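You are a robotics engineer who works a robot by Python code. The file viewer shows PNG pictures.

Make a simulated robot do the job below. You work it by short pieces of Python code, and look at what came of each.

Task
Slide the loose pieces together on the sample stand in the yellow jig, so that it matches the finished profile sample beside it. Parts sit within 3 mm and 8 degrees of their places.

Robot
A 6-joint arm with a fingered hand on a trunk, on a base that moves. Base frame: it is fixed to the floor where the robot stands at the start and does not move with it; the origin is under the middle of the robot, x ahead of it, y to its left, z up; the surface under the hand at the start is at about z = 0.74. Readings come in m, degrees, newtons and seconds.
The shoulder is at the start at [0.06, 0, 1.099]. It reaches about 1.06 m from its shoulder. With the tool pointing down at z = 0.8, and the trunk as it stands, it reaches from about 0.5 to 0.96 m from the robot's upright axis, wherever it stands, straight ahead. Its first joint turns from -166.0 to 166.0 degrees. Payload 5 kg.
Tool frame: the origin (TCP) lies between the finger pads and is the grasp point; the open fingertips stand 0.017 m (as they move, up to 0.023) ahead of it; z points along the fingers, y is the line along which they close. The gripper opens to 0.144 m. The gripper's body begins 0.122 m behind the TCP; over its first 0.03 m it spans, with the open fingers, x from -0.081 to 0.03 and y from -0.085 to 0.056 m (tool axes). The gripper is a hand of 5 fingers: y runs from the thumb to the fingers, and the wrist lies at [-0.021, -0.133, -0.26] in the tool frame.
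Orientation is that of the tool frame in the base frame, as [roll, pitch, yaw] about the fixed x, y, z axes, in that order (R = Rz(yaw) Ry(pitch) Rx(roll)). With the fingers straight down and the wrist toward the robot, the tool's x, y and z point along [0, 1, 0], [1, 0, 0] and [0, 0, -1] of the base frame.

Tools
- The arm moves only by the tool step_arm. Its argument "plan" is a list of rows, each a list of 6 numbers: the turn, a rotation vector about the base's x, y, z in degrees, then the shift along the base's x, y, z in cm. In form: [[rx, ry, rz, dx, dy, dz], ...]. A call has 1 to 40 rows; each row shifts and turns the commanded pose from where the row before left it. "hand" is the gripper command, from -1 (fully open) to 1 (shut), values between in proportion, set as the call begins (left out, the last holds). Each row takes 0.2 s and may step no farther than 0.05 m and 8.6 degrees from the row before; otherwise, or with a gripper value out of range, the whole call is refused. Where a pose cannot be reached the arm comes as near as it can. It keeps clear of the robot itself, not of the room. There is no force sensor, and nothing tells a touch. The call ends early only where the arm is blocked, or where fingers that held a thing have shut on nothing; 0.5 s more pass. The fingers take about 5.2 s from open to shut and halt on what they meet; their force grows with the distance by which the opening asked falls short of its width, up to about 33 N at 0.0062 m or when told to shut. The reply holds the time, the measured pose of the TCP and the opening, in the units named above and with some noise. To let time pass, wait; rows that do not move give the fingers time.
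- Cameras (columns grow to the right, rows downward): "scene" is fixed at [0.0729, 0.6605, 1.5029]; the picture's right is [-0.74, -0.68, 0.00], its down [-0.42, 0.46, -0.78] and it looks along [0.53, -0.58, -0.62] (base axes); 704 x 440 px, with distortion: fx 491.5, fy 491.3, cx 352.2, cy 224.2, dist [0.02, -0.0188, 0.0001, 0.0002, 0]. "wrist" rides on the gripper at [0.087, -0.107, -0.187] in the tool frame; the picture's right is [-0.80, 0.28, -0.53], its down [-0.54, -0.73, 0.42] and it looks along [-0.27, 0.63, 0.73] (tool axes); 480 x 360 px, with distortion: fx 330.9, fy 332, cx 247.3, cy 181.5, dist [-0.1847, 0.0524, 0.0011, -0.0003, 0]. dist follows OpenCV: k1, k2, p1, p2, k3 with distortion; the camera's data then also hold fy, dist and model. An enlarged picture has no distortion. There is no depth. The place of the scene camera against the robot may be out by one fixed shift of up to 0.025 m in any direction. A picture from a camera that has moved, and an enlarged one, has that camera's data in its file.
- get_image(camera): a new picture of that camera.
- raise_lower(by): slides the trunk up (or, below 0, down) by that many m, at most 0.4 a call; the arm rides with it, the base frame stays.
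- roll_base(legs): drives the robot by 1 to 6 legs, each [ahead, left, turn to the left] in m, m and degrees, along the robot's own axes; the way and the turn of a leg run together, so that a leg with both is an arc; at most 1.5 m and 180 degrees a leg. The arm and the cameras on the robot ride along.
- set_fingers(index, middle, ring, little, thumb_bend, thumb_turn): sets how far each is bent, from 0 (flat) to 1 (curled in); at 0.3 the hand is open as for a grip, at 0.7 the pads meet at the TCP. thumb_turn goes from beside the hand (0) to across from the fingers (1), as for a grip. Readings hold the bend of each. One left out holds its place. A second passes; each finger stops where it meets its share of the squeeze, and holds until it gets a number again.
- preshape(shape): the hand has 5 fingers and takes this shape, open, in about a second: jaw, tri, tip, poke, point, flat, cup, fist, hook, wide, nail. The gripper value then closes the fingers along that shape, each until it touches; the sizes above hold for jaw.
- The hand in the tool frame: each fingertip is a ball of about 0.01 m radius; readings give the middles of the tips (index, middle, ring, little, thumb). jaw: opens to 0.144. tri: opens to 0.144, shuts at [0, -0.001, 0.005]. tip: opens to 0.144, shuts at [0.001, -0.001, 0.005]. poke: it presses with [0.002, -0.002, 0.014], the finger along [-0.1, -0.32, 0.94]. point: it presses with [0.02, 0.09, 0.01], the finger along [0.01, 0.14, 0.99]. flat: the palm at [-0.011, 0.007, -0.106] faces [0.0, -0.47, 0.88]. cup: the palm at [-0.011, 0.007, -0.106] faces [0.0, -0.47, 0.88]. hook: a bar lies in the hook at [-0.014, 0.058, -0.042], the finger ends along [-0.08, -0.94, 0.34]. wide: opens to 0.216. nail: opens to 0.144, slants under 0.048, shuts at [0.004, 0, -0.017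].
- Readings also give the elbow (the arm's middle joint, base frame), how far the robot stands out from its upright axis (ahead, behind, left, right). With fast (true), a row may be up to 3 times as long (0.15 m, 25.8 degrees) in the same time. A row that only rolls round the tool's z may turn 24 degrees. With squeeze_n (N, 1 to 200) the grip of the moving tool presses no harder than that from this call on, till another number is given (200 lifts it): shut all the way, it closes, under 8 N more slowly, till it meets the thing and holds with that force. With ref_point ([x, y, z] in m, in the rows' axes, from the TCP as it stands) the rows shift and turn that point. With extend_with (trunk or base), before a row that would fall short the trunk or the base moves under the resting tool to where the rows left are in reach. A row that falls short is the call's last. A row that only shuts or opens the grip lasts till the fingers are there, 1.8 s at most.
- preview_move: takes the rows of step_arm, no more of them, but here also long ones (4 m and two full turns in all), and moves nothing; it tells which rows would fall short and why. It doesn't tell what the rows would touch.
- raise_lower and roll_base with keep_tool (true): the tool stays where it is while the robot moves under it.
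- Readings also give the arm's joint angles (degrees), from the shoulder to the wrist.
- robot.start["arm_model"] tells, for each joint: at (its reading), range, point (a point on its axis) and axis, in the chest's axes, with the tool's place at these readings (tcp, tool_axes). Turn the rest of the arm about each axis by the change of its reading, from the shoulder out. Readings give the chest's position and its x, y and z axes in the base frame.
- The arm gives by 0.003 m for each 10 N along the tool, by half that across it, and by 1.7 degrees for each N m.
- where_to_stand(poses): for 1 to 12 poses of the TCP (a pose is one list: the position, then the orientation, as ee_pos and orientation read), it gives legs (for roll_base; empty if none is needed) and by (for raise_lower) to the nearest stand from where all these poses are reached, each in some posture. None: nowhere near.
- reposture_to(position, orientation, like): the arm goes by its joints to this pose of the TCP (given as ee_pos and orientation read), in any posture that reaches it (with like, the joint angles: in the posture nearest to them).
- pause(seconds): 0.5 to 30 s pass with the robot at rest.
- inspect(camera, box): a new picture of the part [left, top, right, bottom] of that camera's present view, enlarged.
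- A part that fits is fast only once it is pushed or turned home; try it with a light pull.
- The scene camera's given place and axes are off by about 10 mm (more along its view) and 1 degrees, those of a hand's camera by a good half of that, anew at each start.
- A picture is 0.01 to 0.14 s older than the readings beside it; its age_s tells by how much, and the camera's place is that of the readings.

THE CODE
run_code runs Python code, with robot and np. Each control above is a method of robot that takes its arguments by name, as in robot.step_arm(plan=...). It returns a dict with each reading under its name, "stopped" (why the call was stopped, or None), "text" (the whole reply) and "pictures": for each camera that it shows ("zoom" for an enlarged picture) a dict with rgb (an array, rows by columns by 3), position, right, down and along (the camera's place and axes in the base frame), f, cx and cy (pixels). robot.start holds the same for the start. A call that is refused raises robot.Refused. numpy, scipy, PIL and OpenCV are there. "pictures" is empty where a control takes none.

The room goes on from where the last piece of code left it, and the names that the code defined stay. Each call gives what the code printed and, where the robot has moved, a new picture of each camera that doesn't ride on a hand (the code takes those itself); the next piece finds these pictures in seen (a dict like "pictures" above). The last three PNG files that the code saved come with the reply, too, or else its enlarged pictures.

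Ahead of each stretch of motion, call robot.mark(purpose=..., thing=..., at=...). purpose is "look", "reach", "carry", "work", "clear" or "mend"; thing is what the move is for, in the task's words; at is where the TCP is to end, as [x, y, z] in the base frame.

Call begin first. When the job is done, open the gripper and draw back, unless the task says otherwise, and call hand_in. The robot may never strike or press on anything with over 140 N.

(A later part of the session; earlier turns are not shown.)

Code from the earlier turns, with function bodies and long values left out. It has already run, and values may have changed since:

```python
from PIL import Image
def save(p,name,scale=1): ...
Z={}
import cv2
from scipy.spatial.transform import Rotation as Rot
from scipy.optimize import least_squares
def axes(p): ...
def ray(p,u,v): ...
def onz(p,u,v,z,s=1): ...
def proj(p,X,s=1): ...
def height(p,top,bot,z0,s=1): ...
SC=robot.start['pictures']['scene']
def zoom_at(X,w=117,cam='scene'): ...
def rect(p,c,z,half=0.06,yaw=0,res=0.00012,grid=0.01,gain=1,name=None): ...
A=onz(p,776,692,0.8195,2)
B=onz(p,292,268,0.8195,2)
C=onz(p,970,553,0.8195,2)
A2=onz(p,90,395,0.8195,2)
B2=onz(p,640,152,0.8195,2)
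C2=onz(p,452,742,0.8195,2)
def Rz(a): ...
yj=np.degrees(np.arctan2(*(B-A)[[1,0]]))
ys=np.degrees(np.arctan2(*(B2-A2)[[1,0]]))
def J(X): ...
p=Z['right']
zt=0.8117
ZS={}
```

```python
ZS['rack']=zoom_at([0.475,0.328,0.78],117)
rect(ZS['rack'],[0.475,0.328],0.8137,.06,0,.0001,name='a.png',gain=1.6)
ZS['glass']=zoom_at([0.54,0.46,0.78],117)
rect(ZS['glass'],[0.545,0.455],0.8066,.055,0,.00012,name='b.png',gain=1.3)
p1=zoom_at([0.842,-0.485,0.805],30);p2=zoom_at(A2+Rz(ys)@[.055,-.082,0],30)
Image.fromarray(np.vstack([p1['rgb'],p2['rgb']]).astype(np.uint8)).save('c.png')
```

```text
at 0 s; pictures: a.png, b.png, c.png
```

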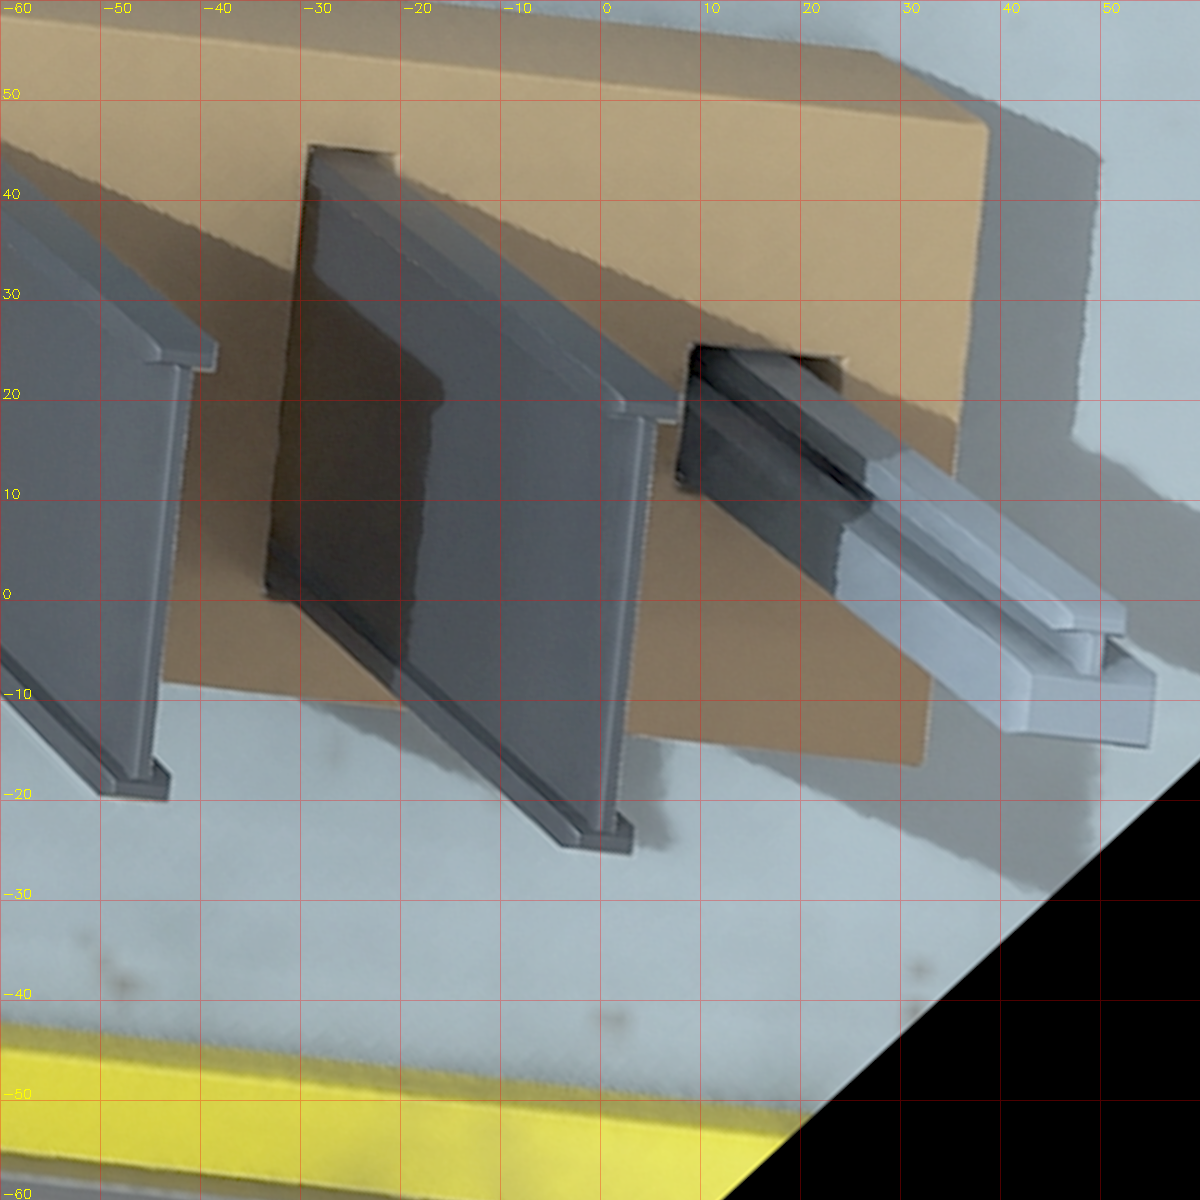

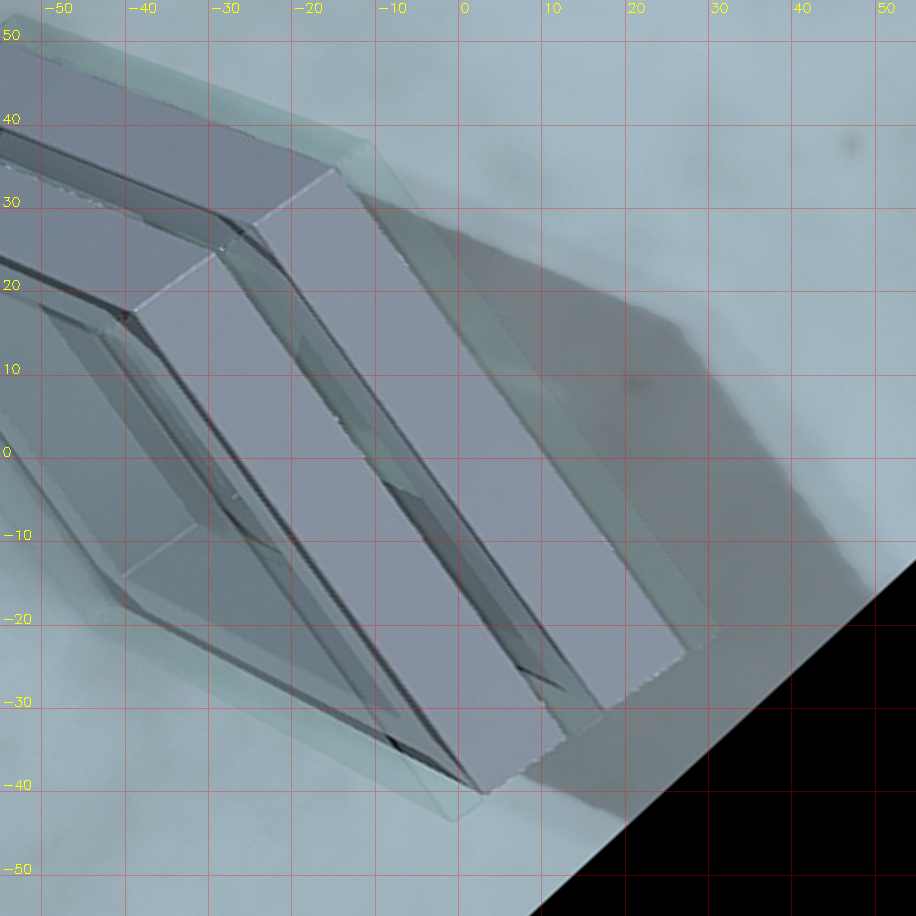

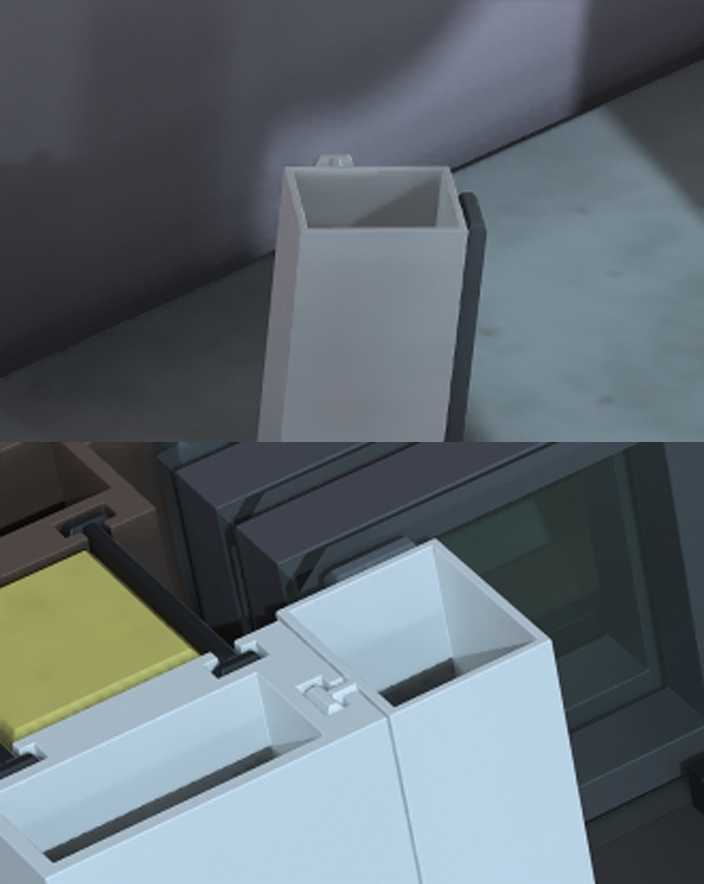

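```python
p1=zoom_at([0.4668+.082,-0.2531-.01,1.02],70);p2=zoom_at([0.4668-.083,-0.2531,1.02],70)
Image.fromarray(np.vstack([p1['rgb'],p2['rgb']]).astype(np.uint8)).resize((1056,1326)).save('c.png')
AM=robot.start['arm_model'];IDX=[0,1,3,4,5,6]
q0=np.array(AM['at'])[IDX];PT=np.array(AM['point'])[IDX];AX=np.array(AM['axis'])[IDX];AX/=np.linalg.norm(AX,axis=1)[:,None];RG=np.array(AM['range'])[IDX]
T0=np.array(AM['tool_axes']).T
def fk(q,pts=False):
    R=np.eye(3);t=np.zeros(3);P=[]
    for i in range(6):
        P.append(R@PT[i]+t)
        Ri=Rot.from_rotvec(AX[i]*np.radians(q[i]-q0[i])).as_matrix()
        t=R@(PT[i]-Ri@PT[i])+t;R=R@Ri
    return (R@AM['tcp']+t,R@T0)+((np.array(P),) if pts else ())
RD=np.array([[0,1,0],[1,0,0],[0,0,-1.]])
def Rpsi(a):return Rz(a)@RD
def ik(X,R,q,chest=(0,0,1.098),hd=0):
    Xc=Rz(-hd)@(np.array(X)-chest);Rc=Rz(-hd)@R
    def f(q):
        x,r=fk(q);return np.r_[(x-Xc)*100,Rot.from_matrix(r@Rc.T).as_rotvec()*20]
    s=least_squares(f,np.clip(q,RG[:,0]+.01,RG[:,1]-.01),bounds=(RG[:,0],RG[:,1]));return s.x,np.linalg.norm(s.fun)
def follow(way,chest=(0,0,1.098),hd=0,q=None,n=8):
    q=q0.copy() if q is None else q;x,r=fk(q);x=Rz(hd)@x+chest;a=np.degrees(np.arctan2(r[1,1],r[0,1]))+hd
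    for name,X,ps in way:
        w=0;m5=999
        for t in np.linspace(0,1,n+1)[1:]:
            q,e=ik(x+(np.array(X)-x)*t,Rpsi(a+(ps-a)*t),q,chest,hd);w=max(w,e);m5=min(m5,abs(q[4]))
        x=np.array(X);a=ps;print('%-8s'%name,np.round(q),'err %.2f worst %.2f minq5 %.0f'%(e,w,m5))
def Jw(x,y,z=0.8):return np.r_[(A+Rz(yj)@[x/1000,y/1000,0])[:2],z]
way=[('shell',[.778,-.318,.795],-39),('shellP',Jw(27,-81),84),('s1',[.43,.33,.8],-6),('s1P',Jw(9,-48,.82),-6),('s1Pup',Jw(9,-48,.9),-6),('gask',[.524,.32,.8],-6),('gaskP',Jw(71,-12,.82),-6),('foam',[.70,-.185,.8],-3),('foamP',Jw(27,-48,.82),-6),('bead',[.837,-.484,.795],43),('beadP',Jw(67,-80),-96),('glass',[.54,.452,.79],36),('glassP',Jw(100,-38),84)]
follow(way)
```

```text
shell    [ 23.  53.  75. -38.  21.  39.] err 0.00 worst 0.00 minq5 12
shellP   [  -1.   23.  130.   51.   49. -151.] err 0.00 worst 0.00 minq5 9
s1       [-54.  23. 129. 110. -37. -39.] err 0.00 worst 3.95 minq5 12
s1P      [-35.   9. 147.  86. -28. -36.] err 0.34 worst 0.34 minq5 28
s1Pup    [-35.  -6. 147. 118. -29. -71.] err 0.00 worst 0.37 minq5 27
gask     [-43.  29. 119. 109. -32. -51.] err 0.00 worst 0.00 minq5 29
gaskP    [-33.  16. 136.  89. -26. -43.] err 0.00 worst 0.00 minq5 26
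foam     [  22.   39.  102. -108.  -14.  100.] err 0.00 worst 0.00 minq5 7
foamP    [-33.  10. 146.  81. -27. -34.] err 0.00 worst 0.00 minq5 8
bead     [  40.   88.   12. -121.  -70.  105.] err 8.30 worst 8.30 minq5 14
beadP    [-33.  34. 111. -53.  76. 128.] err 0.00 worst 1.24 minq5 8
glass    [-43.  38. 105. -89.   5.  92.] err 0.00 worst 0.00 minq5 5
glassP   [  -5.   31.  116. -107.  -50.   65.] err 0.00 worst 0.00 minq5 3
at 0 s; pictures: c.png
```

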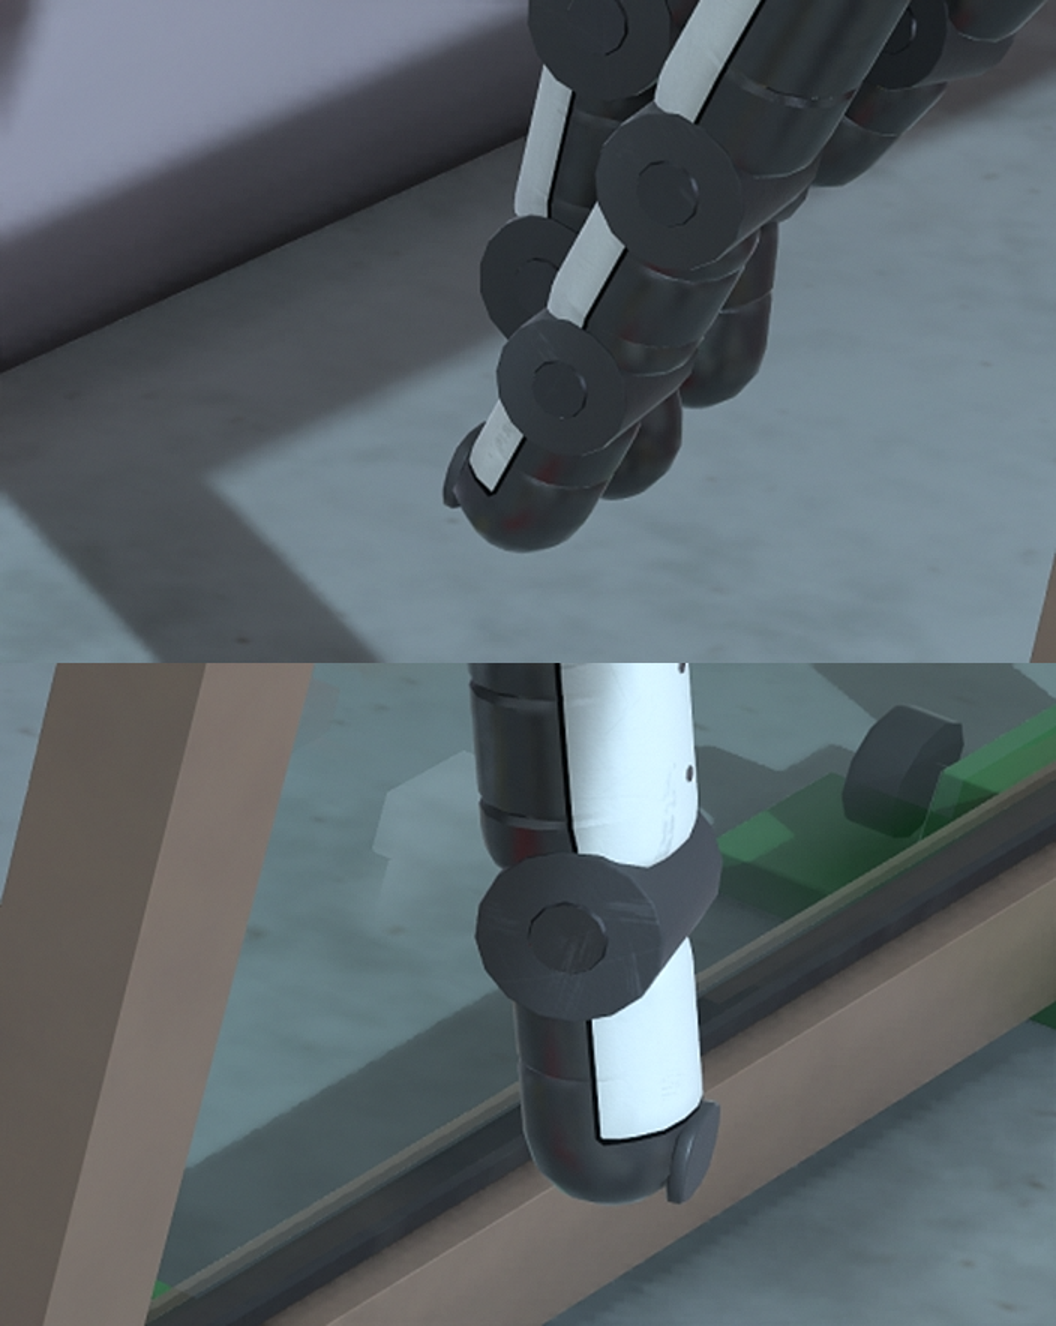

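```python
save(robot.inspect(camera='scene',box=[400,200,704,440])['pictures']['zoom'],'c.png',1.5)
for z in [.6,.65,.7,.75,.8]:print(z,onz(SC,528,392,z),onz(SC,608,267,z),onz(SC,612,322,z))
def up(X,z=.9):return [X[0],X[1],z]
def seq(n,X,a,Y,b):return [(n+'_up',up(X,.87),a),(n,X,a),(n+'_up',up(X),a),(n+'Pup',up(Y),b),(n+'P',Y,b),(n+'Pup',up(Y,.87),b)]
way=seq('sh',[.778,-.318,.8],-39,Jw(27,-81,.81),84)+seq('s1',[.43,.33,.81],-6,Jw(9,-48,.83),-6)+seq('ga',[.524,.32,.81],-6,Jw(71,-12,.83),-6)+seq('fo',[.70,-.185,.8],-3,Jw(27,-48,.83),-6)+seq('be',[.837,-.484,.8],-46.6,Jw(67,-72,.83),174)+seq('gl',[.54,.452,.79],36,Jw(100,-38),84)
for ch in [(-.015,-.15,.92)]:
    print(ch);follow(way,ch)
```

```text
0.6 [ 0.2016 -0.0142  0.6   ] [ 0.2223 -0.5046  0.6   ] [ 0.1442 -0.3205  0.6   ]
0.65 [0.1944 0.0232 0.65  ] [ 0.214  -0.4401  0.65  ] [ 0.1403 -0.2661  0.65  ]
0.7 [0.1873 0.0605 0.7   ] [ 0.2057 -0.3755  0.7   ] [ 0.1363 -0.2118  0.7   ]
0.75 [0.1802 0.0979 0.75  ] [ 0.1975 -0.311   0.75  ] [ 0.1324 -0.1575  0.75  ]
0.8 [0.1731 0.1353 0.8   ] [ 0.1892 -0.2465  0.8   ] [ 0.1284 -0.1032  0.8   ]
(-0.015, -0.15, 0.92)
sh_up    [  9.  32.  74. -39.  52.  30.] err 0.00 worst 0.00 minq5 29
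sh       [  9.  35.  79. -41.  43.  38.] err 0.00 worst 0.00 minq5 43
sh_up    [  9.  31.  71. -39.  56.  26.] err 0.00 worst 0.00 minq5 44
shPup    [ -21.    0.  111.   22.   67. -101.] err 0.00 worst 0.00 minq5 39
shP      [ -21.    6.  118.   32.   56. -108.] err 0.00 worst 0.00 minq5 56
shPup    [ -21.    2.  114.   25.   63. -103.] err 0.00 worst 0.00 minq5 57
s1_up    [-62.  17.  95. -60.  70.  67.] err 0.00 worst 0.00 minq5 31
s1       [-62.  20.  99. -61.  63.  76.] err 0.00 worst 0.00 minq5 63
s1_up    [-62.  16.  92. -59.  74.  63.] err 0.00 worst 0.00 minq5 64
s1Pup    [-51.  -5. 116. -56.  62.  60.] err 0.00 worst 0.00 minq5 62
s1P      [-51.  -0. 122. -59.  53.  72.] err 0.00 worst 0.00 minq5 53
s1Pup    [-51.  -3. 119. -57.  58.  65.] err 0.00 worst 0.00 minq5 54
ga_up    [-53.  23.  86. -56.  66.  59.] err 0.00 worst 0.00 minq5 59
ga       [-53.  26.  90. -58.  59.  67.] err 0.00 worst 0.00 minq5 59
ga_up    [-53.  22.  83. -56.  70.  55.] err 0.00 worst 0.00 minq5 61
gaPup    [-47.   5. 105. -54.  61.  56.] err 0.00 worst 0.00 minq5 61
gaP      [-47.   9. 111. -57.  52.  67.] err 0.00 worst 0.00 minq5 52
gaPup    [-47.   7. 108. -55.  57.  61.] err 0.00 worst 0.00 minq5 52
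fo_up    [  5.  15.  98.  -6.  35. -14.] err 0.00 worst 0.00 minq5 34
fo       [  5.  19. 102.  -2.  25. -12.] err 0.00 worst 0.00 minq5 25
fo_up    [  5.  14.  95.  -8.  40. -14.] err 0.00 worst 0.00 minq5 27
foPup    [-49.  -3. 115. -55.  61.  59.] err 0.00 worst 0.00 minq5 38
foP      [-49.   1. 121. -58.  52.  71.] err 0.00 worst 0.00 minq5 52
foPup    [-49.  -2. 118. -56.  57.  64.] err 0.00 worst 0.00 minq5 53
be_up    [ 20.  59.  28. -38.  71.  11.] err 0.00 worst 0.00 minq5 42
be       [ 20.  57.  41. -36.  58.  20.] err 0.00 worst 0.00 minq5 58
be_up    [ 20.  66.  12. -40.  82.   4.] err 0.05 worst 0.05 minq5 60
bePup    [ -31.   26.   76.  -22.  119. -172.] err 5.99 worst 5.99 minq5 53
beP      [ -31.   31.   79.  -19.  112. -172.] err 5.08 worst 5.87 minq5 112
bePup    [ -31.   28.   77.  -21.  116. -172.] err 5.57 worst 5.57 minq5 112
gl_up    [-52.  35.  68. -27.  49.  11.] err 0.00 worst 0.64 minq5 43
gl       [-52.  39.  74. -27.  38.  18.] err 0.00 worst 0.00 minq5 38
gl_up    [-52.  35.  65. -27.  53.   8.] err 0.00 worst 0.00 minq5 40
glPup    [-21.  14.  95.  20.  69. -99.] err 0.00 worst 0.00 minq5 45
glP      [ -21.   19.  103.   30.   58. -106.] err 0.00 worst 0.00 minq5 58
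glPup    [ -21.   15.   98.   22.   65. -101.] err 0.00 worst 0.00 minq5 58
at 0 s; pictures: c.png
```

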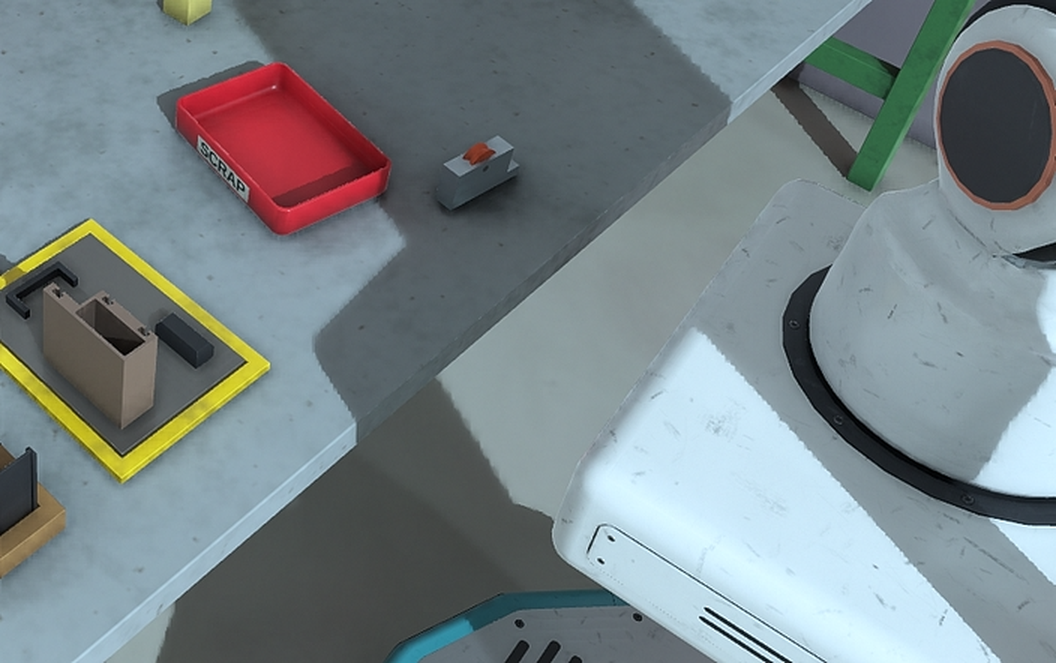

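```python
rs=[robot.get_image(camera='wrist') for i in range(12)]
print(rs[0].keys());print(rs[0]['text'])
print(np.array([r['pictures']['wrist']['position'] for r in rs]).std(0),np.array([r['pictures']['wrist']['along'] for r in rs]).std(0))
if 'ee_pos' in rs[0]:print(np.array([r['ee_pos'] for r in rs]))
way=seq('sh',[.778,-.318,.8],-39,Jw(27,-81,.81),84)+seq('s1',[.43,.33,.81],-6,Jw(9,-48,.83),-6)+seq('fo',[.70,-.185,.8],-3,Jw(27,-48,.83),-6)+seq('be',[.837,-.484,.8],-46.6,Jw(67,-72,.83),-186)+seq('gl',[.54,.452,.79],36,Jw(100,-38),84)
follow(way,(.045,-.05,.92))
W0={}
W0['foam']=zoom_at([0.70,-0.185,0.775],110,'wrist');W0['shell']=zoom_at([0.778,-0.318,0.775],110,'wrist');W0['roller']=zoom_at(onz(SC,500,263,.755),110,'wrist')
Image.fromarray(np.vstack([W0[k]['rgb'] for k in W0]).astype(np.uint8)).save('c.png');print({k:(v if k!='rgb' else v.shape) for k,v in W0['foam'].items()})
```

```text
dict_keys(['stopped', 'text', 'taken', 'pictures'])
taken
[0. 0. 0.] [0. 0. 0.]
sh_up    [ 20.  26.  82. -30.  44.  19.] err 0.00 worst 0.00 minq5 30
sh       [ 20.  29.  87. -32.  35.  27.] err 0.00 worst 0.00 minq5 35
sh_up    [ 20.  25.  79. -30.  48.  16.] err 0.00 worst 0.00 minq5 36
shPup    [  -9.  -13.  125.   19.   76. -113.] err 0.00 worst 0.00 minq5 39
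shP      [  -9.   -7.  132.   29.   63. -120.] err 0.00 worst 0.00 minq5 63
shPup    [  -9.  -11.  127.   22.   72. -115.] err 0.00 worst 0.00 minq5 64
s1_up    [-63.  -1. 117. -60.  67.  72.] err 0.00 worst 0.00 minq5 33
s1       [-63.   3. 121. -62.  59.  82.] err 0.00 worst 0.00 minq5 59
s1_up    [-63.  -3. 114. -60.  71.  67.] err 0.00 worst 0.00 minq5 61
s1Pup    [-48. -24. 134. -54.  63.  56.] err 0.00 worst 0.00 minq5 63
s1P      [-48. -20. 140. -58.  52.  69.] err 0.00 worst 0.00 minq5 52
s1Pup    [-48. -23. 137. -55.  58.  61.] err 0.00 worst 0.00 minq5 53
fo_up    [ 18.   9. 105.   8.  36. -37.] err 0.00 worst 0.00 minq5 31
fo       [ 18.  14. 110.  18.  26. -41.] err 0.00 worst 0.00 minq5 26
fo_up    [ 18.   8. 103.   5.  40. -36.] err 0.00 worst 0.00 minq5 27
foPup    [-45. -22. 132. -53.  60.  54.] err 0.00 worst 0.00 minq5 36
foP      [-45. -18. 139. -57.  50.  67.] err 0.00 worst 0.00 minq5 50
foPup    [-45. -21. 135. -54.  56.  59.] err 0.00 worst 0.00 minq5 51
be_up    [ 29.  53.  38. -30.  63.   5.] err 0.00 worst 0.00 minq5 35
be       [ 29.  53.  47. -28.  52.  11.] err 0.00 worst 0.00 minq5 52
be_up    [ 29.  55.  31. -31.  69.   1.] err 0.00 worst 0.00 minq5 53
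bePup    [-21.  19.  88. -34. 135. 157.] err 0.00 worst 0.00 minq5 67
beP      [-21.  22.  94. -25. 121. 163.] err 0.00 worst 0.00 minq5 121
bePup    [-21.  20.  91. -30. 129. 160.] err 0.00 worst 0.00 minq5 122
gl_up    [-50.  16.  96. -25.  38.  15.] err 0.00 worst 0.00 minq5 38
gl       [-50.  21. 102. -29.  27.  25.] err 0.00 worst 0.00 minq5 27
gl_up    [-50.  15.  94. -25.  42.  12.] err 0.00 worst 0.00 minq5 28
glPup    [ -12.    0.  111.   20.   74. -110.] err 0.00 worst 0.00 minq5 38
glP      [ -12.    7.  119.   30.   61. -118.] err 0.00 worst 0.00 minq5 61
glPup    [ -12.    2.  114.   23.   70. -112.] err 0.00 worst 0.00 minq5 62
{'position': array([ 0.3585, -0.1644,  1.1859]), 'right': array([ 0.2849, -0.796 ,  0.534 ]), 'down': array([-0.7263, -0.5429, -0.4217]), 'along': array([ 0.6256, -0.2677, -0.7328]), 'f': 1381.0, 'cx': 526.4, 'cy': 352.2, 'age_s': 0.052, 'rgb': (358, 480, 3)}
at 0 s; pictures: c.png
```

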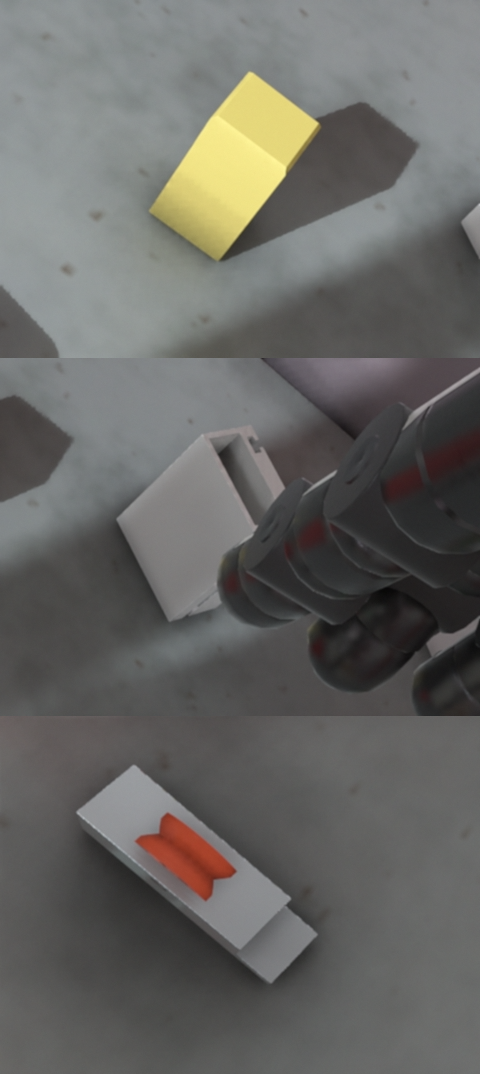

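```python
import time
def mosaic(cam,s=4,box=None):
    W,H=(704,440) if cam=='scene' else (480,360)
    l,t,r,b=box or (0,0,W,H);l=max(l,0);t=max(t,0);r=min(r,W);b=min(b,H)
    w,h=int(W/s),int(H/s)
    nx=max(1,int(np.ceil((r-l-w)/(w*.94)))+1);ny=max(1,int(np.ceil((b-t-h)/(h*.94)))+1)
    T=[robot.inspect(camera=cam,box=[int(x),int(y),int(x)+w,int(y)+h])['pictures']['zoom'] for y in np.linspace(min(t,H-h),max(b-h,0),ny) for x in np.linspace(min(l,W-w),max(r-w,0),nx)]
    f=(491.5 if cam=='scene' else 331)*s
    x0=min(-p['cx']/p['f'] for p in T);x1=max((p['rgb'].shape[1]-p['cx'])/p['f'] for p in T)
    y0=min(-p['cy']/p['f'] for p in T);y1=max((p['rgb'].shape[0]-p['cy'])/p['f'] for p in T)
    cx,cy=-x0*f,-y0*f;sz=(int((x1-x0)*f),int((y1-y0)*f))
    acc=np.zeros((sz[1],sz[0],3),np.float32);ws=np.zeros((sz[1],sz[0]),np.float32)
    for p in T:
        k=f/p['f'];M=np.array([[k,0,cx-k*p['cx']],[0,k,cy-k*p['cy']]]);hh,ww=p['rgb'].shape[:2]
        wt=np.minimum.outer(np.minimum(np.arange(hh),np.arange(hh)[::-1]),np.minimum(np.arange(ww),np.arange(ww)[::-1])).astype(np.float32).clip(0,30)
        wv=cv2.warpAffine(wt,M,sz);acc+=cv2.warpAffine(p['rgb'].astype(np.float32),M,sz,flags=cv2.INTER_CUBIC,borderMode=cv2.BORDER_REPLICATE)*wv[...,None];ws+=wv
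    q={k:T[0][k] for k in ['position','right','down','along']}
    q.update(f=f,cx=cx,cy=cy,rgb=(acc/np.maximum(ws,1e-6)[...,None]).clip(0,255).astype(np.uint8),cam=cam);return q
t=time.time();MW0=mosaic('wrist',3);print(time.time()-t,MW0['rgb'].shape)
t=time.time();MS0=mosaic('scene',5,(60,90,640,440));print(time.time()-t,MS0['rgb'].shape)
save(MW0,'a.png',.6);save(MS0,'b.png',.45)
```

```text
9.668292045593262 (1258, 1683, 3)
24.002230882644653 (1747, 2892, 3)
at 0 s; pictures: a.png, b.png
```

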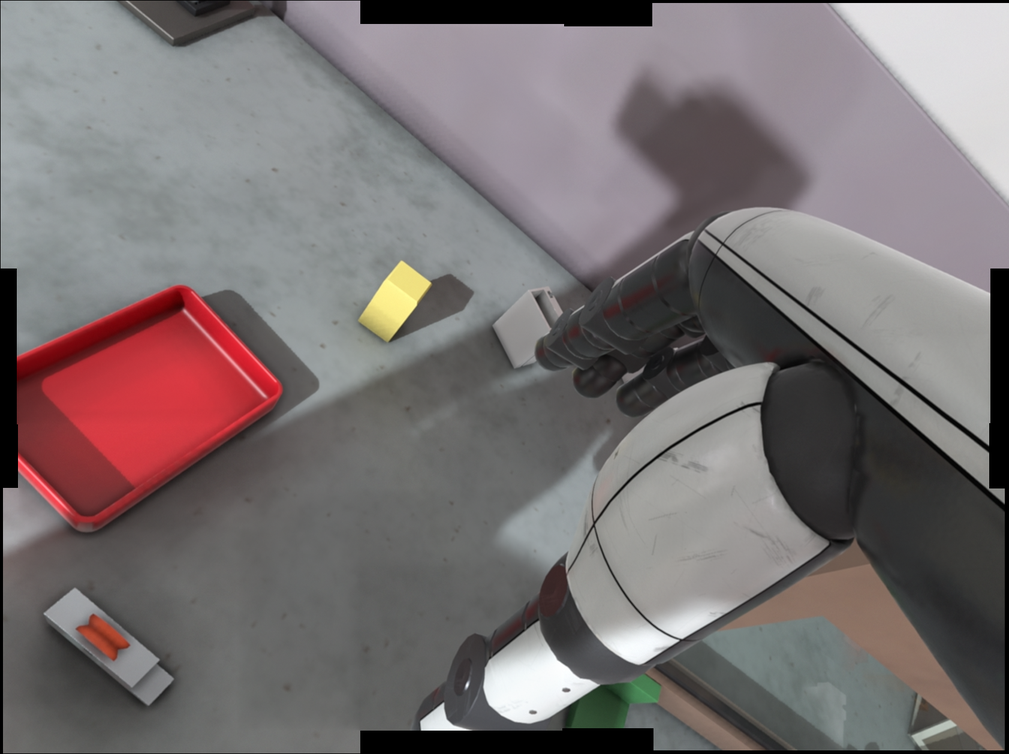

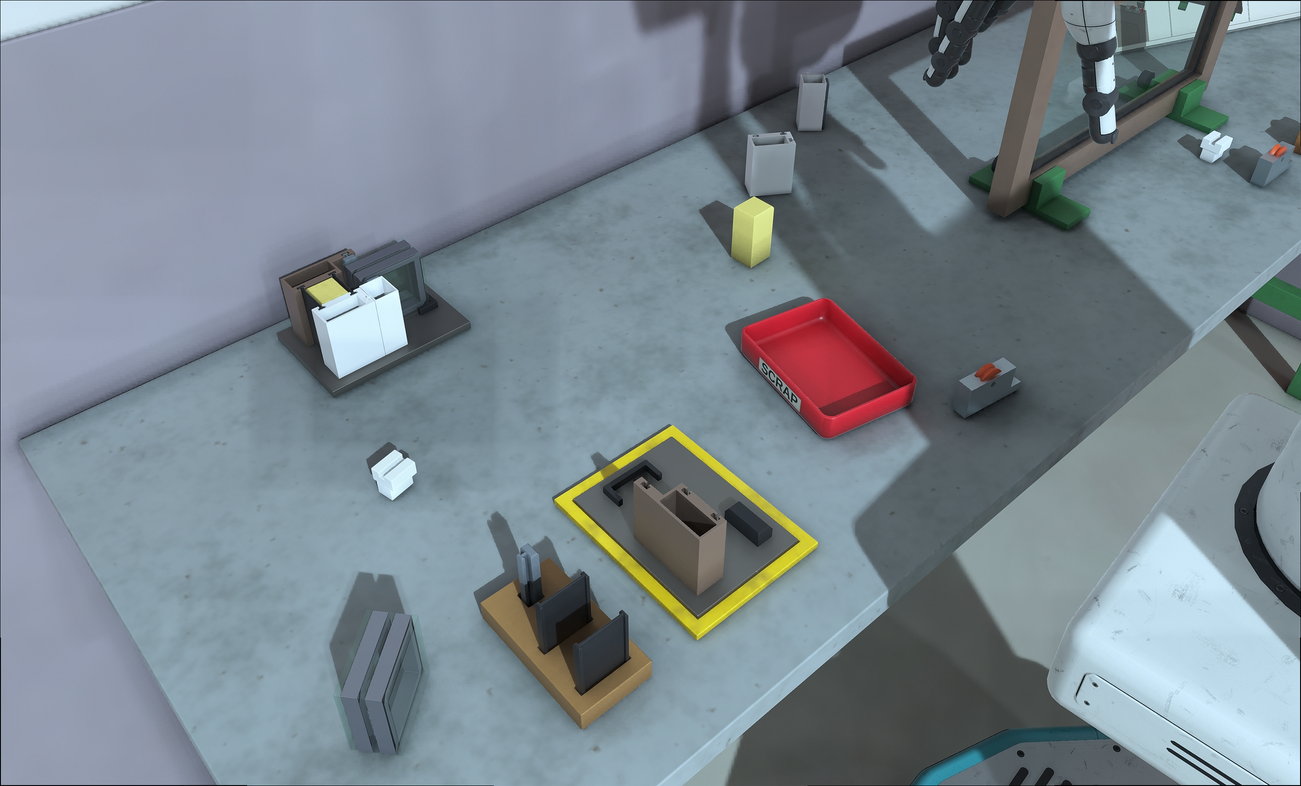

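```python
from scipy import ndimage as ndi
def plane_img(p,x0,x1,y0,y1,z,res=.0005):
    gx=np.arange(x0,x1,res);gy=np.arange(y0,y1,res);U,V=np.meshgrid(gx,gy)
    X=np.c_[U.ravel(),V.ravel(),np.full(U.size,z)];uv=proj(p,X).astype(np.float32)
    front=((X-p['position'])@axes(p)[2]>0.05).reshape(U.shape)
    src=cv2.GaussianBlur(p['rgb'].astype(np.float32),(0,0),.7)
    im=cv2.remap(src,uv[:,0].reshape(U.shape),uv[:,1].reshape(U.shape),cv2.INTER_LINEAR)
    g=np.log(im.mean(2)+3);bp=cv2.GaussianBlur(g,(0,0),1.6)-cv2.GaussianBlur(g,(0,0),7)
    gs=cv2.GaussianBlur(g,(0,0),3);gm=np.hypot(*np.gradient(gs))
    sat=(im.max(2)-im.min(2))/(im.max(2)+1)
    bad=(gm>.014)|(im.mean(2)<25)|~front|(sat>.35)
    bad=ndi.binary_dilation(bad,iterations=10)
    return (bp*(~bad)).astype(np.float32),bad
def match(pa,pb,z,search=.006,P=40,step=40,thr=.55,res=.0005):
    c=onz(pb,pb['cx'],pb['cy'],z);x0,x1,y0,y1=max(c[0]-.4,.3),min(c[0]+.4,.97),max(c[1]-.5,-.62),min(c[1]+.5,.54)
    a,ba=plane_img(pa,x0,x1,y0,y1,z);b,bb=plane_img(pb,x0,x1,y0,y1,z);S=int(search/res);out=[]
    for i in range(P+S,a.shape[0]-P-S,step):
        for j in range(P+S,a.shape[1]-P-S,step):
            if ba[i-P:i+P,j-P:j+P].mean()>.4 or bb[i-P:i+P,j-P:j+P].mean()>.4:continue
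            m=cv2.matchTemplate(b[i-P-S:i+P+S+1,j-P-S:j+P+S+1],a[i-P:i+P+1,j-P:j+P+1],cv2.TM_CCOEFF_NORMED)
            k,l=np.unravel_index(m.argmax(),m.shape)
            if m[k,l]<thr or k in(0,2*S) or l in(0,2*S):continue
            dk=.5*(m[k-1,l]-m[k+1,l])/(m[k-1,l]-2*m[k,l]+m[k+1,l]);dl=.5*(m[k,l-1]-m[k,l+1])/(m[k,l-1]-2*m[k,l]+m[k,l+1])
            out.append([x0+j*res,y0+i*res,x0+(j+l+dl-S)*res,y0+(i+k+dk-S)*res,m[k,l]])
    o=np.array(out)
    if len(o)<6:print('few',len(o));return None
    H,inl=cv2.findHomography(o[:,:2]*1000,o[:,2:4]*1000,cv2.RANSAC,.7);inl=inl.ravel()>0
    e=cv2.perspectiveTransform(o[None,inl,:2]*1000,H)[0]-o[inl,2:4]*1000
    print('matches',len(o),'inliers',inl.sum(),'rms mm %.2f'%np.sqrt((e**2).mean()),'mean shift',(o[inl,2:4]-o[inl,:2]).mean(0)*1000)
    o=o[inl];zz=np.full(len(o),z)
    def nrm(p,X):c=(X-p['position'])@axes(p).T;return c/c[:,2:]
    return nrm(pa,np.c_[o[:,:2],zz]),nrm(pb,np.c_[o[:,2:4],zz])
m0=match(MS0,MW0,.74,.035)
```

```text
matches 396 inliers 384 rms mm 0.23 mean shift [1.3575 4.6905]
at 0 s; pictures: none, as the robot has not moved
```

```python
Rc0=np.array(robot.start['chest axes']).T
u_,s_,v_=np.linalg.svd(Rc0@T0);Rt0=u_@v_;Xt0=np.array(robot.start['chest position'])+Rc0@AM['tcp']
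CAM_R=axes(MW0)@Rt0; CAM_T=Rt0.T@(MW0['position']-Xt0);print(CAM_T)
def tool_of(p):
    R=axes(p).T@CAM_R;return np.array(p['position'])-R@CAM_T,R
def tool():return tool_of(robot.get_image(camera='wrist')['pictures']['wrist'])
LOG=[]
def psi_of(R):return np.degrees(np.arctan2(R[1,1],R[0,1]))
def rep(r):
    global LAST;LAST=r;X,R=tool();LOG.append((r['ee_pos'],r['orientation'],X,R))
    print('t',r['time_s'],'stop',r['stopped'],'ee',r['ee_pos'],r['orientation'],'cam-tcp',X,'psi %.2f'%psi_of(R),'z',R[:,2],'w',r['grip_width'],'\n bend',r['bend'],'tips',np.round(np.array(r['fingertips'])*1000,1).tolist(),'q',r['joint angles']);return r
def rows(way,v=.035,w=7.,ease=True,start=None):
    # way: list of (X, R or ('yaw',deg)); one smooth run through all of them
    X,R=start or tool();P=[X];Q=[R];L=[0]
    for Xn,Rn in way:
        Xn=np.array(Xn,float);rv=np.zeros(3) if Rn is None else Rot.from_matrix(Rn@R.T).as_rotvec()
        n=40
        for t in np.linspace(0,1,n+1)[1:]:
            P.append(X+(Xn-X)*t);Q.append(Rot.from_rotvec(rv*t).as_matrix()@R);L.append(L[-1]+max(np.linalg.norm(Xn-X)/v,np.degrees(np.linalg.norm(rv))/w,1e-6)/n)
        X,R=P[-1],Q[-1]
    from scipy.spatial.transform import Slerp
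    L=np.array(L);P=np.array(P);N=max(1,int(np.ceil(L[-1])))
    st=np.r_[.35,.7,np.ones(max(N-2,0)),.7,.35] if ease and N>1 else np.ones(N)
    s=np.clip(np.r_[0,np.cumsum(st)]/st.sum()*L[-1],0,L[-1])
    Ps=np.c_[[np.interp(s,L,P[:,i]) for i in range(3)]].T;Qs=Slerp(L,Rot.from_matrix(Q))(s)
    return [[float(a) for a in np.r_[np.degrees((Qs[i+1]*Qs[i].inv()).as_rotvec()),(Ps[i+1]-Ps[i])*100]] for i in range(len(s)-1)]
def go(way,v=.035,w=7.,width=None,**kw):
    pl=rows(way,v,w);assert len(pl)<=40,len(pl)
    if width is not None:kw['hand']=float(1-width/.072)
    return rep(robot.step_arm(plan=pl,**kw))
SH=np.array([.772+.0067+.001,-.317-.001+.005])
robot.mark(purpose='reach',thing='white inner shell',at=[SH[0],SH[1],.805])
rep(robot.roll_base(legs=[[.045,-.04,0]]))
rep(robot.raise_lower(by=-.12))
rep(robot.preshape(shape='tri'))
print(robot.preview_move(plan=rows([([SH[0],SH[1],.86],Rpsi(-39))]))['text'])
```

```text
[ 0.0872 -0.1069 -0.1874]
t 1.2 stop None ee [0.5111, -0.2919, 0.9974] [-180.0, 0.1, 90.0] cam-tcp [ 0.5108 -0.2917  0.9986] psi 0.01 z [-0.0008  0.0025 -1.    ] w 0.1438 
 bend [0.3, 0.3, 0.3, 0.3, 0.3, 0.97] tips [[9.1, 80.2, 5.9], [-15.2, 82.6, 5.9], [-39.4, 82.6, 0.3], [-60.6, 79.3, -26.2], [0.1, -82.7, 2.9]] q [45.1, -2.6, 0.0, 126.3, 33.5, 43.3, -88.2]
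t 3.2 stop None ee [0.5121, -0.292, 0.8792] [-180.0, 0.1, 90.0] cam-tcp [ 0.5119 -0.292   0.8799] psi -0.07 z [ 0.0045  0.0009 -1.    ] w 0.1438 
 bend [0.3, 0.3, 0.3, 0.3, 0.3, 0.97] tips [[9.1, 80.2, 5.9], [-15.2, 82.6, 5.9], [-39.4, 82.6, 0.3], [-60.6, 79.3, -26.2], [0.1, -82.7, 2.9]] q [45.1, -2.7, 0.0, 126.3, 33.5, 43.3, -88.2]
t 4.2 stop None ee [0.5119, -0.292, 0.8788] [-180.0, 0.1, 89.9] cam-tcp [ 0.5117 -0.292   0.8796] psi -0.12 z [ 0.0044  0.0005 -1.    ] w 0.1425 
 bend [0.31, 0.3, 0.92, 0.93, 0.31, 0.97] tips [[12.7, 80.9, 6.0], [-12.9, 82.5, 6.0], [-36.0, -11.5, -71.7], [-51.9, -12.8, -80.2], [0.1, -82.7, 2.9]] q [45.1, -2.7, 0.0, 126.4, 33.6, 43.2, -88.2]
every row is in reach
fingertips at the last pose, as now bent (base frame): [[0.85, -0.355, 0.854], [0.835, -0.375, 0.853], [0.749, -0.335, 0.932], [0.737, -0.346, 0.94], [0.715, -0.261, 0.857]]
at 4 s; pictures: scene
```

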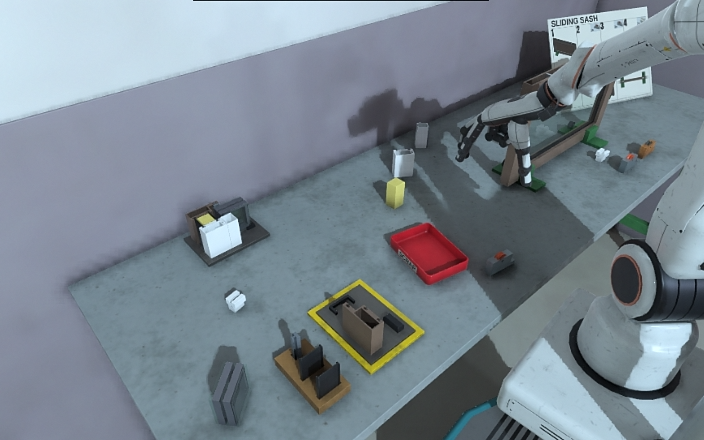

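```python
MW1=mosaic('wrist',3);m1=match(MS0,MW1,.74,.02)
VIEWS=[(MW0,m0),(MW1,m1)]
go([([SH[0],SH[1],.85],Rpsi(-39))],width=.06,squeeze_n=12)
MW2=mosaic('wrist',3);m2=match(MS0,MW2,.74,.02);VIEWS.append((MW2,m2));save(MW2,'a.png',.7)
```

```text
matches 232 inliers 226 rms mm 0.25 mean shift [2.86   5.5135]
t 7.3 stop None ee [0.7809, -0.3137, 0.8495] [179.9, 0.2, 51.2] cam-tcp [ 0.7797 -0.3145  0.8499] psi -38.88 z [-0.0018 -0.0042 -1.    ] w 0.0598 
 bend [0.53, 0.53, 0.95, 0.96, 0.53, 1.0] tips [[12.0, 40.7, 6.3], [-11.8, 40.4, 6.1], [-35.9, -10.1, -79.2], [-52.3, -10.7, -86.7], [0.7, -40.5, 4.4]] q [20.2, 30.0, 0.0, 87.4, -32.2, 33.7, 27.2]
matches 48 inliers 39 rms mm 0.28 mean shift [-6.7924  7.6267]
at 7 s; pictures: scene, a.png
```

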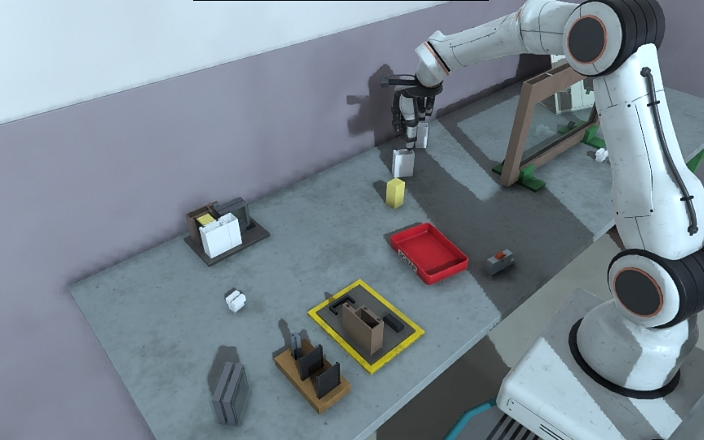

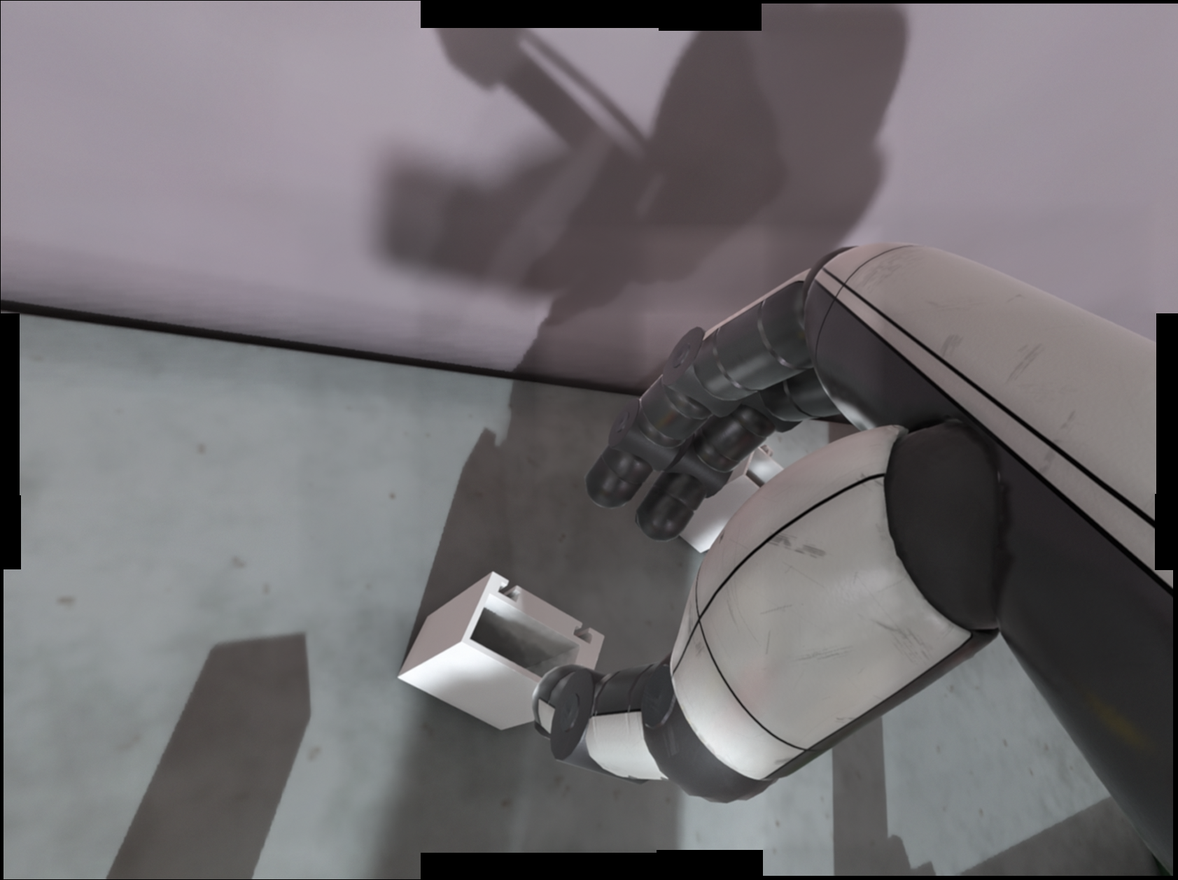

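```python
def nray(p,u,v,s=1):return np.array([((u+.5)/s-.5-p['cx'])/p['f'],((v+.5)/s-.5-p['cy'])/p['f'],1])
TIPS=[(nray(MW2,613,479,.7),[.012,.0407,.0063]),(nray(MW2,662,514,.7),[-.0118,.0404,.0061]),(nray(MW2,563,697,.7),[.0007,-.0405,.0044]),
      (nray(MW0,555,352,.6),[.0091,.0802,.0059]),(nray(MW0,594,378,.6),[-.0152,.0826,.0059]),(nray(MW0,637,396,.6),[-.0394,.0826,.0003])]
STIPS=[(nray(MS0,934,77,.45),Xt0+Rt0@[.0091,.0802,.0059]),(nray(MS0,1103,134,.45),Xt0+Rt0@[.0001,-.0827,.0029])]
RV=lambda r:Rot.from_rotvec(r).as_matrix()
def cam_s(x):return np.array(MS0['position'])+x[0:3],RV(x[3:6])@axes(MS0)
def cam_w(x,p,d=np.zeros(6)):
    X,R=tool_of(p);X=X+d[:3];R=RV(d[3:])@R
    return X+R@(CAM_T+x[6:9]),RV(x[9:12])@CAM_R@R.T
def hit(o,M,n,z):d=n@M;return o+d*((z-o[2])/d[:,2])[:,None]
def calib():
    global CAL
    def f(x):
        r=[x[0:3]/.015,x[3:6]/.017,x[6:9]/.005,x[9:12]/.009,[(x[12]-.74)/.004]];os,Ms=cam_s(x)
        for i,(p,m) in enumerate(VIEWS):
            d=x[13+6*i:19+6*i];r+=[d[:3]/.0004,d[3:]/.001];o,M=cam_w(x,p,d)
            r.append((hit(os,Ms,m[0],x[12])-hit(o,M,m[1],x[12]))[:,:2].ravel()/.0005)
        for n,t in TIPS:
            c=RV(x[9:12])@CAM_R@(np.array(t)-CAM_T-x[6:9]);r.append((c[:2]-n[:2]*c[2])/.0007)
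        for n,t in STIPS:
            c=Ms@(t-os);r.append((c[:2]-n[:2]*c[2])/.0012)
        return np.concatenate(r)
    s=least_squares(f,np.r_[np.zeros(12),.74,np.zeros(6*len(VIEWS))],x_scale=.001,loss='soft_l1');CAL=s.x
    sd=np.sqrt(np.diag(np.linalg.inv(s.jac.T@s.jac)))
    print('scene',CAL[:6]*1000,sd[:6]*1000,'\nwrist',CAL[6:12]*1000,sd[6:12]*1000,'\ntable',CAL[12],sd[12]);print(np.round(CAL[13:].reshape(-1,6)*1000,2));print('tips',np.round(s.fun[-2*(len(TIPS)+len(STIPS)):],1),'rms',np.sqrt((s.fun**2).mean()))
def cor(p):
    q=dict(p);o,M=cam_s(CAL) if np.allclose(p['position'],MS0['position']) else cam_w(CAL,p)
    q.update(position=o,right=M[0],down=M[1],along=M[2],raw=p);return q
calib()
```

```text
scene [ 30.9546 -15.4773 -15.2998  10.3295  -9.2202   1.2116] [2.6164 2.8198 1.7595 0.317  1.9147 1.4917] 
wrist [ 3.1943 -7.1687 -4.4371  3.3496  4.4514 -1.3083] [0.7426 0.9187 1.0591 1.9001 1.7164 2.0125] 
table 0.7398716566037576 0.0009750820309723204
[[ 0.47 -0.22  0.7   0.2  -2.47 -0.89]
 [-0.22 -0.13 -0.25 -0.29  1.49  0.11]
 [-0.25  0.31 -0.07  0.09 -0.03  0.33]]
tips [-0.2  0.2 -0.2 -0.9  3.4 -0.2 -1.1 -0.2 -0.8 -1.8 -0.1  0.7  1.4  0.7  0.1 -2.3] rms 0.5091960539771316
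at 7 s; pictures: none, as the robot has not moved
```

```python
def tri(obs):
    Aa=np.zeros((3,3));b=np.zeros(3);L=[]
    for p,u,v,s in obs:
        o,d=ray(p,(u+.5)/s-.5,(v+.5)/s-.5);M=np.eye(3)-np.outer(d,d);Aa+=M;b+=M@o;L.append((o,M))
    X=np.linalg.solve(Aa,b);return X,[round(float(np.linalg.norm(M@(X-o)))*1000,2) for o,M in L]
def look(cam,pts,s=6,m=8):
    p=SC if cam=='scene' else robot.get_image(camera='wrist')['pictures']['wrist']
    uv=proj(cor(p),np.array(pts,float));l,t=uv.min(0)-m;r,b=uv.max(0)+m
    return cor(mosaic(cam,s,(int(l),int(t),int(r),int(b))))
def boxpts(c,h):return [np.array(c)+np.array(h)*[i,j,k] for i in(-1,1) for j in(-1,1) for k in(-1,1)]
w=look('wrist',boxpts([SH[0],SH[1],.78],[.035,.035,.05]))
print(height(cor(MW2),(465,640),(398,678),.7399,.7))
print(height(cor(Z['right']),(442,272),(435,405),0.7399,1.5))
a=rect(w,SH,.8101,.04,-129,.00011,gain=1.2);b=rect(cor(ZS['shell']),SH,.8101,.04,-129,.00011,gain=1.2)
Image.fromarray(np.hstack([a,b])).save('a.png');save(w,'b.png')
```

```text
(array([ 0.7759, -0.2729,  0.7399]), array([ 0.7762, -0.2729,  0.8134]))
(array([ 0.7756, -0.2737,  0.7399]), array([ 0.7765, -0.273 ,  0.8098]))
at 7 s; pictures: a.png, b.png
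```

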